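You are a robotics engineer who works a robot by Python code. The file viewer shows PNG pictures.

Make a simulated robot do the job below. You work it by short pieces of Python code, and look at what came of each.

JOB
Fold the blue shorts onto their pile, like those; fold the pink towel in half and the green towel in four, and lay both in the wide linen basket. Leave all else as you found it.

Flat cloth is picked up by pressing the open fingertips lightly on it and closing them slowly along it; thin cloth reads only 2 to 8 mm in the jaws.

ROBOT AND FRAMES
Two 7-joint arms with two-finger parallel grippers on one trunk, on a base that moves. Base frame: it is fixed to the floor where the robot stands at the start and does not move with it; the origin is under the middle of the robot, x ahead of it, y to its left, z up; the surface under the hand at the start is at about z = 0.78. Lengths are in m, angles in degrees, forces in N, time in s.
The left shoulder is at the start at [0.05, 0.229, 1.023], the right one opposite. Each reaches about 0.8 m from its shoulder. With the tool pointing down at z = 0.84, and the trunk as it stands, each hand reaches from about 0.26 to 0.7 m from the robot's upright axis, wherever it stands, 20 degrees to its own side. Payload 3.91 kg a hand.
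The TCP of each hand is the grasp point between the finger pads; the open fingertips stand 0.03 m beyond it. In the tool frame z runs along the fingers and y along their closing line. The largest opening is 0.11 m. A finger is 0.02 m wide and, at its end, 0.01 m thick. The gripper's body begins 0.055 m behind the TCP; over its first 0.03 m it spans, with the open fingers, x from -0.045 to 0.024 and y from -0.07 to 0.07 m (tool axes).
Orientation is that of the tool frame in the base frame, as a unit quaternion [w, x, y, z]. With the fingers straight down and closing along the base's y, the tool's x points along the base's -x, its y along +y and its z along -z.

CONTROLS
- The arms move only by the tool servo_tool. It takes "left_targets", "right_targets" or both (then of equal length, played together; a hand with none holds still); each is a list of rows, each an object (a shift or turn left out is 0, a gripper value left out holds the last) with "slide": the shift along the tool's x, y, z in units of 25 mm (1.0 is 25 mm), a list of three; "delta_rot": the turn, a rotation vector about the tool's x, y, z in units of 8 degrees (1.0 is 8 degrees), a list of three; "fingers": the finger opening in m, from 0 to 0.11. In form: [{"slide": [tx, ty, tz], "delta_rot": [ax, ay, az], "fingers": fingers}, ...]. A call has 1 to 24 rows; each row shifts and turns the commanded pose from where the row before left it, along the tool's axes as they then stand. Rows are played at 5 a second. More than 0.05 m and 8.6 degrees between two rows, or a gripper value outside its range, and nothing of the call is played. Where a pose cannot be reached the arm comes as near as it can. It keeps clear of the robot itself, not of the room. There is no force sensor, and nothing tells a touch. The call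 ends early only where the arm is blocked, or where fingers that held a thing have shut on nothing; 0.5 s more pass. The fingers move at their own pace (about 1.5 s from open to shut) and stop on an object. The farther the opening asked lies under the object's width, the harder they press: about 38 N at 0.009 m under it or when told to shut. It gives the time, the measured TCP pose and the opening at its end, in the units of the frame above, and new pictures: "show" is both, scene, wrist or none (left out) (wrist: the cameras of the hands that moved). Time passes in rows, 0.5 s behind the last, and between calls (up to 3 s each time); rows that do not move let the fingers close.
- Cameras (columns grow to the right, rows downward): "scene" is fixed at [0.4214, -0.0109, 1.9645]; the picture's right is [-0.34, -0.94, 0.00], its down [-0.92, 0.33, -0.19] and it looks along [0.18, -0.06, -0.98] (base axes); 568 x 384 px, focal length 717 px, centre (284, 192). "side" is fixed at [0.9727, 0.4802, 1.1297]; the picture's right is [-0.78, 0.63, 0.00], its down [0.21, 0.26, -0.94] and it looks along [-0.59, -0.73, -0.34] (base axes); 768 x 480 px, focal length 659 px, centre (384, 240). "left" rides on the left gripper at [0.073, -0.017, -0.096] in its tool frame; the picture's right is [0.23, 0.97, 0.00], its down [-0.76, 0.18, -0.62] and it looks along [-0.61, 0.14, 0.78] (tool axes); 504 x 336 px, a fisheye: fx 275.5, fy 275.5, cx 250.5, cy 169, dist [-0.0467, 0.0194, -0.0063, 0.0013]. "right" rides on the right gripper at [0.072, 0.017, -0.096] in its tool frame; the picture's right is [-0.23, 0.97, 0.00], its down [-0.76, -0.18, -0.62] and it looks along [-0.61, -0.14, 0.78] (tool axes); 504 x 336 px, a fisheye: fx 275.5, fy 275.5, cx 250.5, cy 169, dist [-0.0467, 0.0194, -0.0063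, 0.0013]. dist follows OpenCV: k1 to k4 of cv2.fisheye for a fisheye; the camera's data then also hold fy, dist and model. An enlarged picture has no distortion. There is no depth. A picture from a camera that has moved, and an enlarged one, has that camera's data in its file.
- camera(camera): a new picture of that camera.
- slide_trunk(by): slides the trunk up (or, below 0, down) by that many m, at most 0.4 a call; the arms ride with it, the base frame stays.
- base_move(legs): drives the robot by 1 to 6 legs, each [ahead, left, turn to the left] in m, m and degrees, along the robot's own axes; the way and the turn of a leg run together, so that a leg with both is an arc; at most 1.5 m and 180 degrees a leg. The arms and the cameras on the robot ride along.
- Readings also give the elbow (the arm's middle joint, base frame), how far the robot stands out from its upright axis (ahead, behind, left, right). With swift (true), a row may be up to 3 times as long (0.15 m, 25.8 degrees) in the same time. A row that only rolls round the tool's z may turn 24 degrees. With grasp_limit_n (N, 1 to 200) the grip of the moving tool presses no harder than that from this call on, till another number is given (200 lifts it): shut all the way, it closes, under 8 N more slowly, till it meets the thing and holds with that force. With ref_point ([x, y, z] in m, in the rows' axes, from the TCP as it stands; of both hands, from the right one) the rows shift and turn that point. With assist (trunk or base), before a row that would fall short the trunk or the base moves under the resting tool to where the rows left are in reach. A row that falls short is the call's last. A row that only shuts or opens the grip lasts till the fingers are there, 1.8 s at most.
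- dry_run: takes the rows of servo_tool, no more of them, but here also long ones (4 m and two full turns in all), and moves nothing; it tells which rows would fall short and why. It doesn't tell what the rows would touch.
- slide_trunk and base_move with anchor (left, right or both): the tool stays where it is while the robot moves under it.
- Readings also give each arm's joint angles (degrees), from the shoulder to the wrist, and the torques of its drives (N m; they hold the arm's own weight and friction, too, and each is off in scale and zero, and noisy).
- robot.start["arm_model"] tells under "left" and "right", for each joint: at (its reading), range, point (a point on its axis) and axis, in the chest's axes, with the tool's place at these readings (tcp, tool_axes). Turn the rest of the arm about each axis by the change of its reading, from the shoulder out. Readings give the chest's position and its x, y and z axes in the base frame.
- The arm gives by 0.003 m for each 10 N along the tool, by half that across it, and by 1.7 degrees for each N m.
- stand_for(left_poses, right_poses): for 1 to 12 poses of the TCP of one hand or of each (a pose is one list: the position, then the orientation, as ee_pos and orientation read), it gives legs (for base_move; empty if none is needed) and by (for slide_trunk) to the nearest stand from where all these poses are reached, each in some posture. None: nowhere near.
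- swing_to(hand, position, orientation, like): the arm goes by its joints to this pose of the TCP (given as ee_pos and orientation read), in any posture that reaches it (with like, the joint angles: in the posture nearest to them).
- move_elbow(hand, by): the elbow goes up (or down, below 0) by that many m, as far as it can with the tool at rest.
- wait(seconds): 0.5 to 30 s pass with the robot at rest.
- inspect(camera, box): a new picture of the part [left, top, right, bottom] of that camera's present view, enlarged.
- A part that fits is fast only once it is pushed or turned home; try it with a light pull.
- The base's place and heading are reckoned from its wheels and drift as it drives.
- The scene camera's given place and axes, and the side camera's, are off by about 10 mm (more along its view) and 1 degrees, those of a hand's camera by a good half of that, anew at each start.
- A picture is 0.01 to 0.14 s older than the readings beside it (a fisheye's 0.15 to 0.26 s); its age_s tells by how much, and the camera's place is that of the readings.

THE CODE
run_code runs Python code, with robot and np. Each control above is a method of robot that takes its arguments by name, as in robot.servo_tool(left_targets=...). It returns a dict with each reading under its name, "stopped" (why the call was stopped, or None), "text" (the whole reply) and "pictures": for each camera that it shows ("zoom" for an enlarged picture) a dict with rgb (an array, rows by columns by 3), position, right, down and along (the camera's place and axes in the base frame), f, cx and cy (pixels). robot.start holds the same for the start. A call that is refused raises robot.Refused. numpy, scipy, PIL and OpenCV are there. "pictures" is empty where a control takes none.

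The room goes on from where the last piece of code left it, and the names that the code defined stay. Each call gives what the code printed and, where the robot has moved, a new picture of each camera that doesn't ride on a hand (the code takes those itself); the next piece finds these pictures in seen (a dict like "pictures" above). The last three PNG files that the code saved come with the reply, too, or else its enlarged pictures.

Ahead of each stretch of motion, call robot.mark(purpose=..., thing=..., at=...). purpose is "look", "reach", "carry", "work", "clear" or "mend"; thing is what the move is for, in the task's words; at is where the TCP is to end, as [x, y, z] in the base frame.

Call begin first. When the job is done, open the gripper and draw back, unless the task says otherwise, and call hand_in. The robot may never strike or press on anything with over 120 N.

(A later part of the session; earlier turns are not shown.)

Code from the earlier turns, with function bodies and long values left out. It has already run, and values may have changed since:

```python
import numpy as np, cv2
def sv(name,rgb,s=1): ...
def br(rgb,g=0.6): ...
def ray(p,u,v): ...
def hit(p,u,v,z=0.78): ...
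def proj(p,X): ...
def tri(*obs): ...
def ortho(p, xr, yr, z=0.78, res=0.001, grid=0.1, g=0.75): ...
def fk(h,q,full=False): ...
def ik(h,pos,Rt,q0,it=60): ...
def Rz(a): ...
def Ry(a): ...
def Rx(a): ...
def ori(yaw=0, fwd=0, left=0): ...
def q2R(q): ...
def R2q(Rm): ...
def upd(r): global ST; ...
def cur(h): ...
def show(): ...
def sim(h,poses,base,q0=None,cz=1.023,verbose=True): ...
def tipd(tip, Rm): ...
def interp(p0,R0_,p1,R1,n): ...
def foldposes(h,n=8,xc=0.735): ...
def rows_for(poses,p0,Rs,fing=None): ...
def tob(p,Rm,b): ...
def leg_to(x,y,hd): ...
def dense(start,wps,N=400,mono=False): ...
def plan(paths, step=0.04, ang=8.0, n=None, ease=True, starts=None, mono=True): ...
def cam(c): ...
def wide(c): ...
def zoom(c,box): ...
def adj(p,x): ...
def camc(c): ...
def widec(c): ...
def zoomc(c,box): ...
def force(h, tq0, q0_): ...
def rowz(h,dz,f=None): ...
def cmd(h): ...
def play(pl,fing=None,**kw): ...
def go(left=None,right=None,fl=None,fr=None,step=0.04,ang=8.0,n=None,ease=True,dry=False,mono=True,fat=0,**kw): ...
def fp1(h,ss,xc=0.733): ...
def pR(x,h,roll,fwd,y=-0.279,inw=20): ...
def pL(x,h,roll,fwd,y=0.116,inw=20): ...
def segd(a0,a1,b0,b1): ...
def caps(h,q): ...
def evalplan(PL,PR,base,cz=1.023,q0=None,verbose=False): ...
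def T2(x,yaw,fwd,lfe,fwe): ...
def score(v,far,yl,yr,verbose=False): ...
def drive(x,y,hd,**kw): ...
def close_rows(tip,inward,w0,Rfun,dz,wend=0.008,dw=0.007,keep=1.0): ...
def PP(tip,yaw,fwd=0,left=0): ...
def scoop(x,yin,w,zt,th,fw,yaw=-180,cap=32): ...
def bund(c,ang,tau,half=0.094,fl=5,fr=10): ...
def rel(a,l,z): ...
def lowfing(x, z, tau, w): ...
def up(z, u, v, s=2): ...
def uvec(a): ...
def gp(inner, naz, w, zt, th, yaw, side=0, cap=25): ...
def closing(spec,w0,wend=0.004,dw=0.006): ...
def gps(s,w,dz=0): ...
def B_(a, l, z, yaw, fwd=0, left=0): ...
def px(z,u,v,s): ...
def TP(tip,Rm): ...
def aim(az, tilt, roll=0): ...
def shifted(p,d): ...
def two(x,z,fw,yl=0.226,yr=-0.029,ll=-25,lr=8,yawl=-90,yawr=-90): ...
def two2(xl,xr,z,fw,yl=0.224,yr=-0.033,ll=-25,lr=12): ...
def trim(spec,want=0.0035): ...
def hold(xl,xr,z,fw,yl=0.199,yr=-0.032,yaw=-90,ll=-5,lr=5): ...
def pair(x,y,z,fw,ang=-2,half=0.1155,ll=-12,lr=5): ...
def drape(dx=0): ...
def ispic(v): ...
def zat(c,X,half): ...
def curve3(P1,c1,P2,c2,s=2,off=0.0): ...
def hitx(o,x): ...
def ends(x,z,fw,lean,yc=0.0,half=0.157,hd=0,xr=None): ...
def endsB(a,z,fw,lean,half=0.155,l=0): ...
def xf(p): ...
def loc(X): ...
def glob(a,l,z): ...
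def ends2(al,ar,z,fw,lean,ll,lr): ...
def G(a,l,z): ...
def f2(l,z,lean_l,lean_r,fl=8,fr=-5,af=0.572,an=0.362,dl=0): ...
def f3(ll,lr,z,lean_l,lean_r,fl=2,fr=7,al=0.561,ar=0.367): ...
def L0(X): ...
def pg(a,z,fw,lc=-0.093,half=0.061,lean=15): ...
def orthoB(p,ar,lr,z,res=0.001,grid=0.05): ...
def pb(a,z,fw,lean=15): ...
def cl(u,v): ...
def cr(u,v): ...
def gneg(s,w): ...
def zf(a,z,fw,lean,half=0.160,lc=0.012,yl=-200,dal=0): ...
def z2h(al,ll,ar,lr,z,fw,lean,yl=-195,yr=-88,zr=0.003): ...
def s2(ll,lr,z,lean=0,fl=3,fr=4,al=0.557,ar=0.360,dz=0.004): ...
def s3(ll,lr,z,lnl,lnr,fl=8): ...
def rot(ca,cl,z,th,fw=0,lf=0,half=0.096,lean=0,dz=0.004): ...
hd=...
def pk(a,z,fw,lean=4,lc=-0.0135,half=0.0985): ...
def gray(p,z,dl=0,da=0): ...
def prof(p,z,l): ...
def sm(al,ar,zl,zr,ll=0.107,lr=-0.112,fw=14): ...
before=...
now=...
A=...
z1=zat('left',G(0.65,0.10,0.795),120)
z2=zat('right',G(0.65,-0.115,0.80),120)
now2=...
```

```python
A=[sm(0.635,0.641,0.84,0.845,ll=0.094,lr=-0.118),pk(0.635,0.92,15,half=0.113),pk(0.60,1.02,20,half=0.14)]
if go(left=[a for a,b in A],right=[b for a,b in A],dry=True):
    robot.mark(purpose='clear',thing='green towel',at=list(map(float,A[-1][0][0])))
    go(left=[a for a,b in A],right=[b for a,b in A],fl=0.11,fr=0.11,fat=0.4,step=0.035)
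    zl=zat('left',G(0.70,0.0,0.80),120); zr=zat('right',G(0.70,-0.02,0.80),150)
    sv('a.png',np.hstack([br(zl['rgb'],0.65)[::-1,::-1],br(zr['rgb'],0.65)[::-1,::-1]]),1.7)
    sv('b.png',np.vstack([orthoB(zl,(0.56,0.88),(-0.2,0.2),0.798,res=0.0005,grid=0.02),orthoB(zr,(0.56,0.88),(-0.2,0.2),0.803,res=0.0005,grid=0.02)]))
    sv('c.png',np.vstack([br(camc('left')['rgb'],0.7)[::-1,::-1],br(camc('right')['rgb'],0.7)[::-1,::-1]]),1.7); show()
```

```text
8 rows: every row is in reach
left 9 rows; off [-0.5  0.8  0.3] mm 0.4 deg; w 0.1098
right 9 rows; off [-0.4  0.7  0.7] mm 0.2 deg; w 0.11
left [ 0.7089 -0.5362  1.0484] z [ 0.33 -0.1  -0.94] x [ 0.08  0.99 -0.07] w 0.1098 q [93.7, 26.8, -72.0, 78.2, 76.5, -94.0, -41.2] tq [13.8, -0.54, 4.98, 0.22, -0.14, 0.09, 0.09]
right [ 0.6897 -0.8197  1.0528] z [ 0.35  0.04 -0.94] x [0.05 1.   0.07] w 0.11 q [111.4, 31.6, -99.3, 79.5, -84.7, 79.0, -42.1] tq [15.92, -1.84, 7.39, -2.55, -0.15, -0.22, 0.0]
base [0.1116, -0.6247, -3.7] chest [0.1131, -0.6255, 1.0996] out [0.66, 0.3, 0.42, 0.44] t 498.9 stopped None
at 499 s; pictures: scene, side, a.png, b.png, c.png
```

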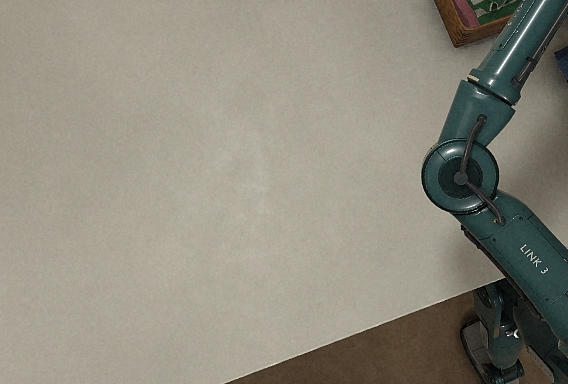

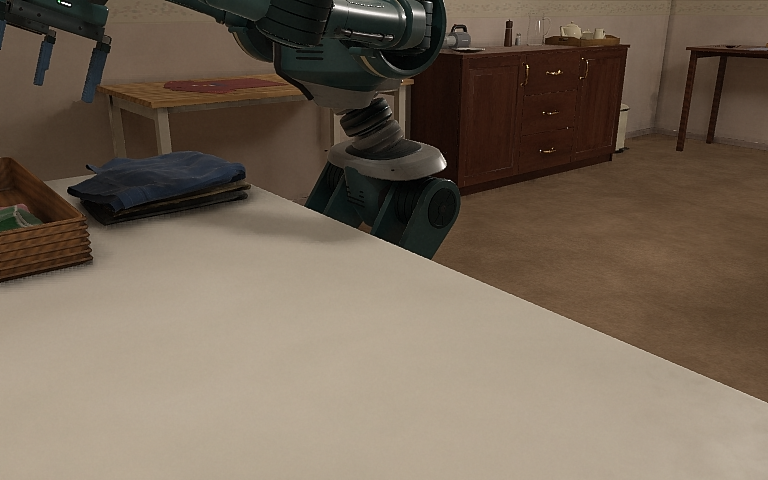

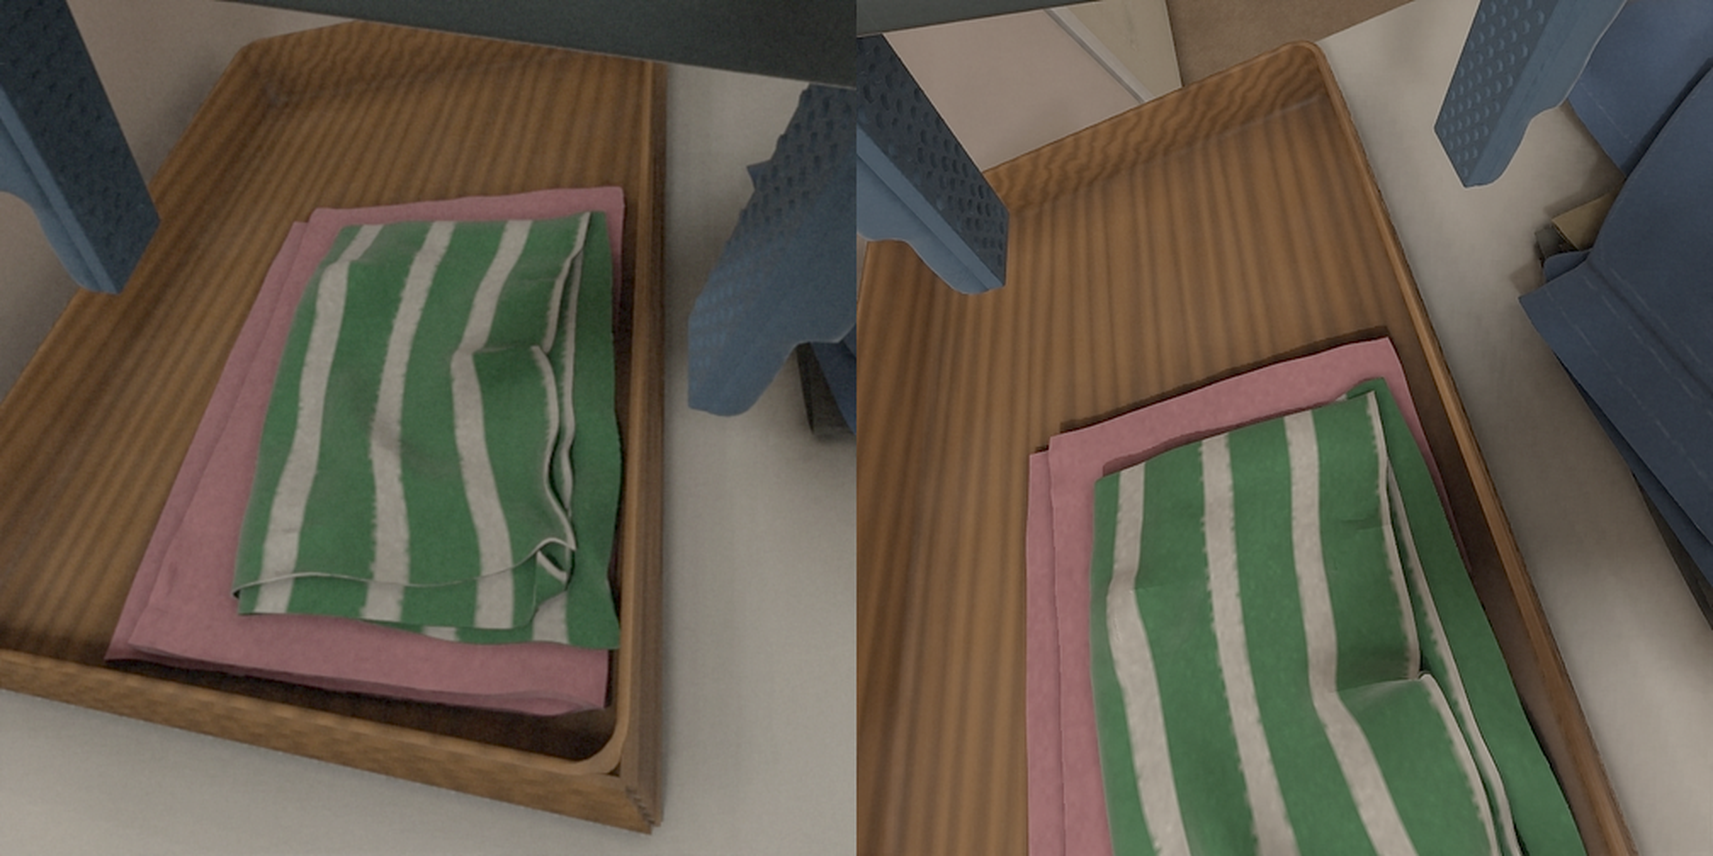

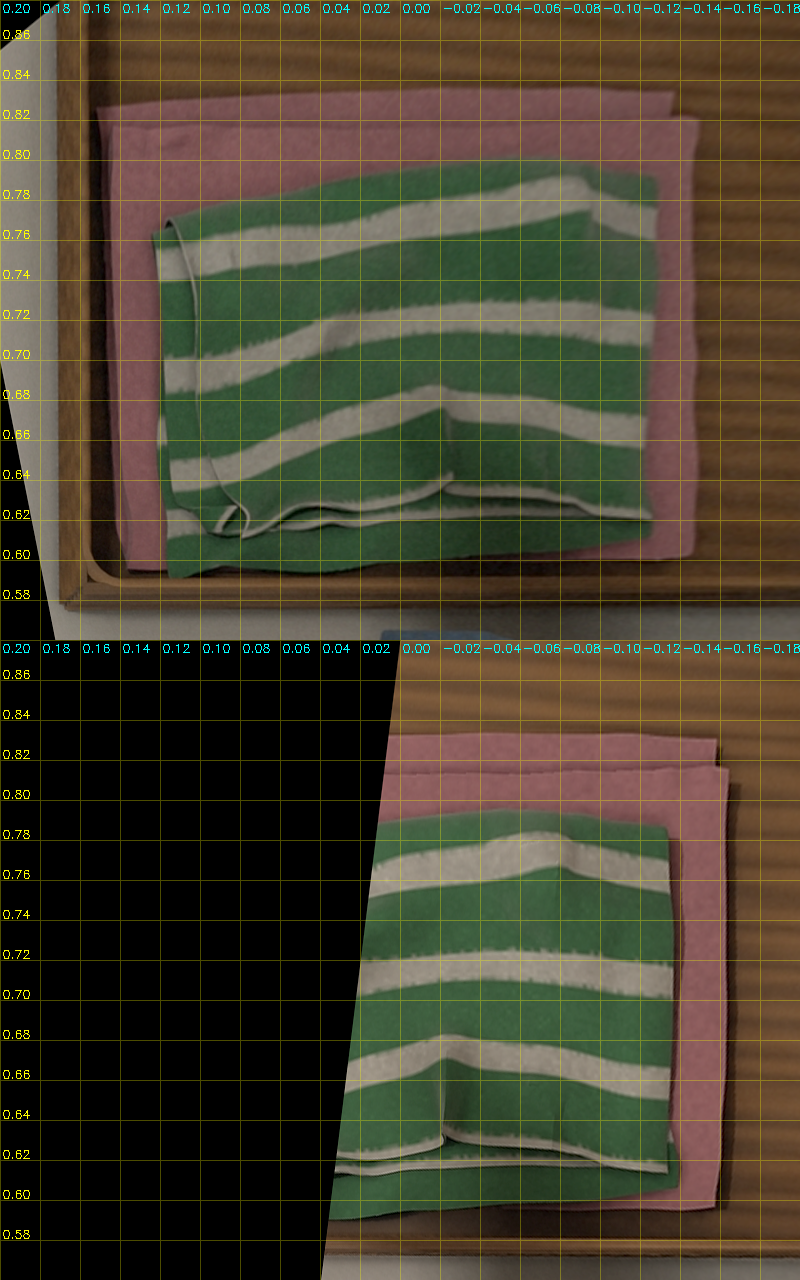

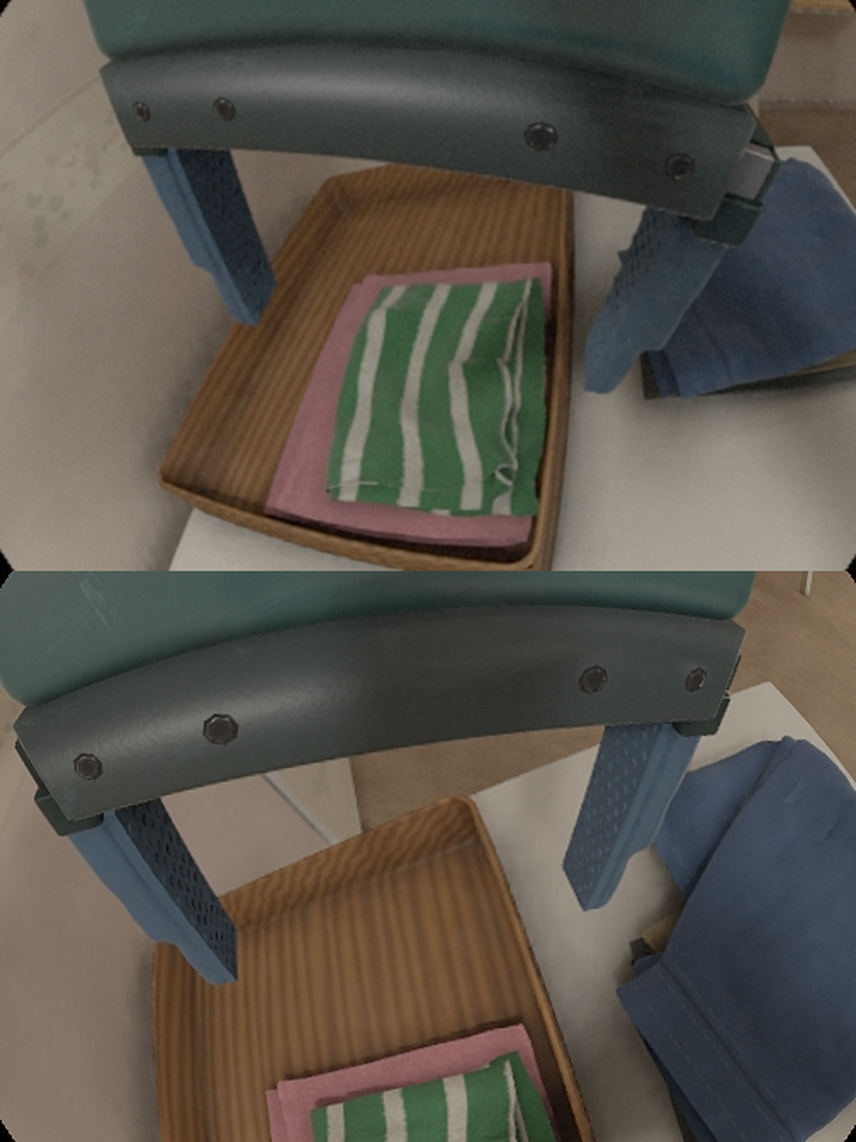

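Request:
hand_in()

```text
Handed in.
```

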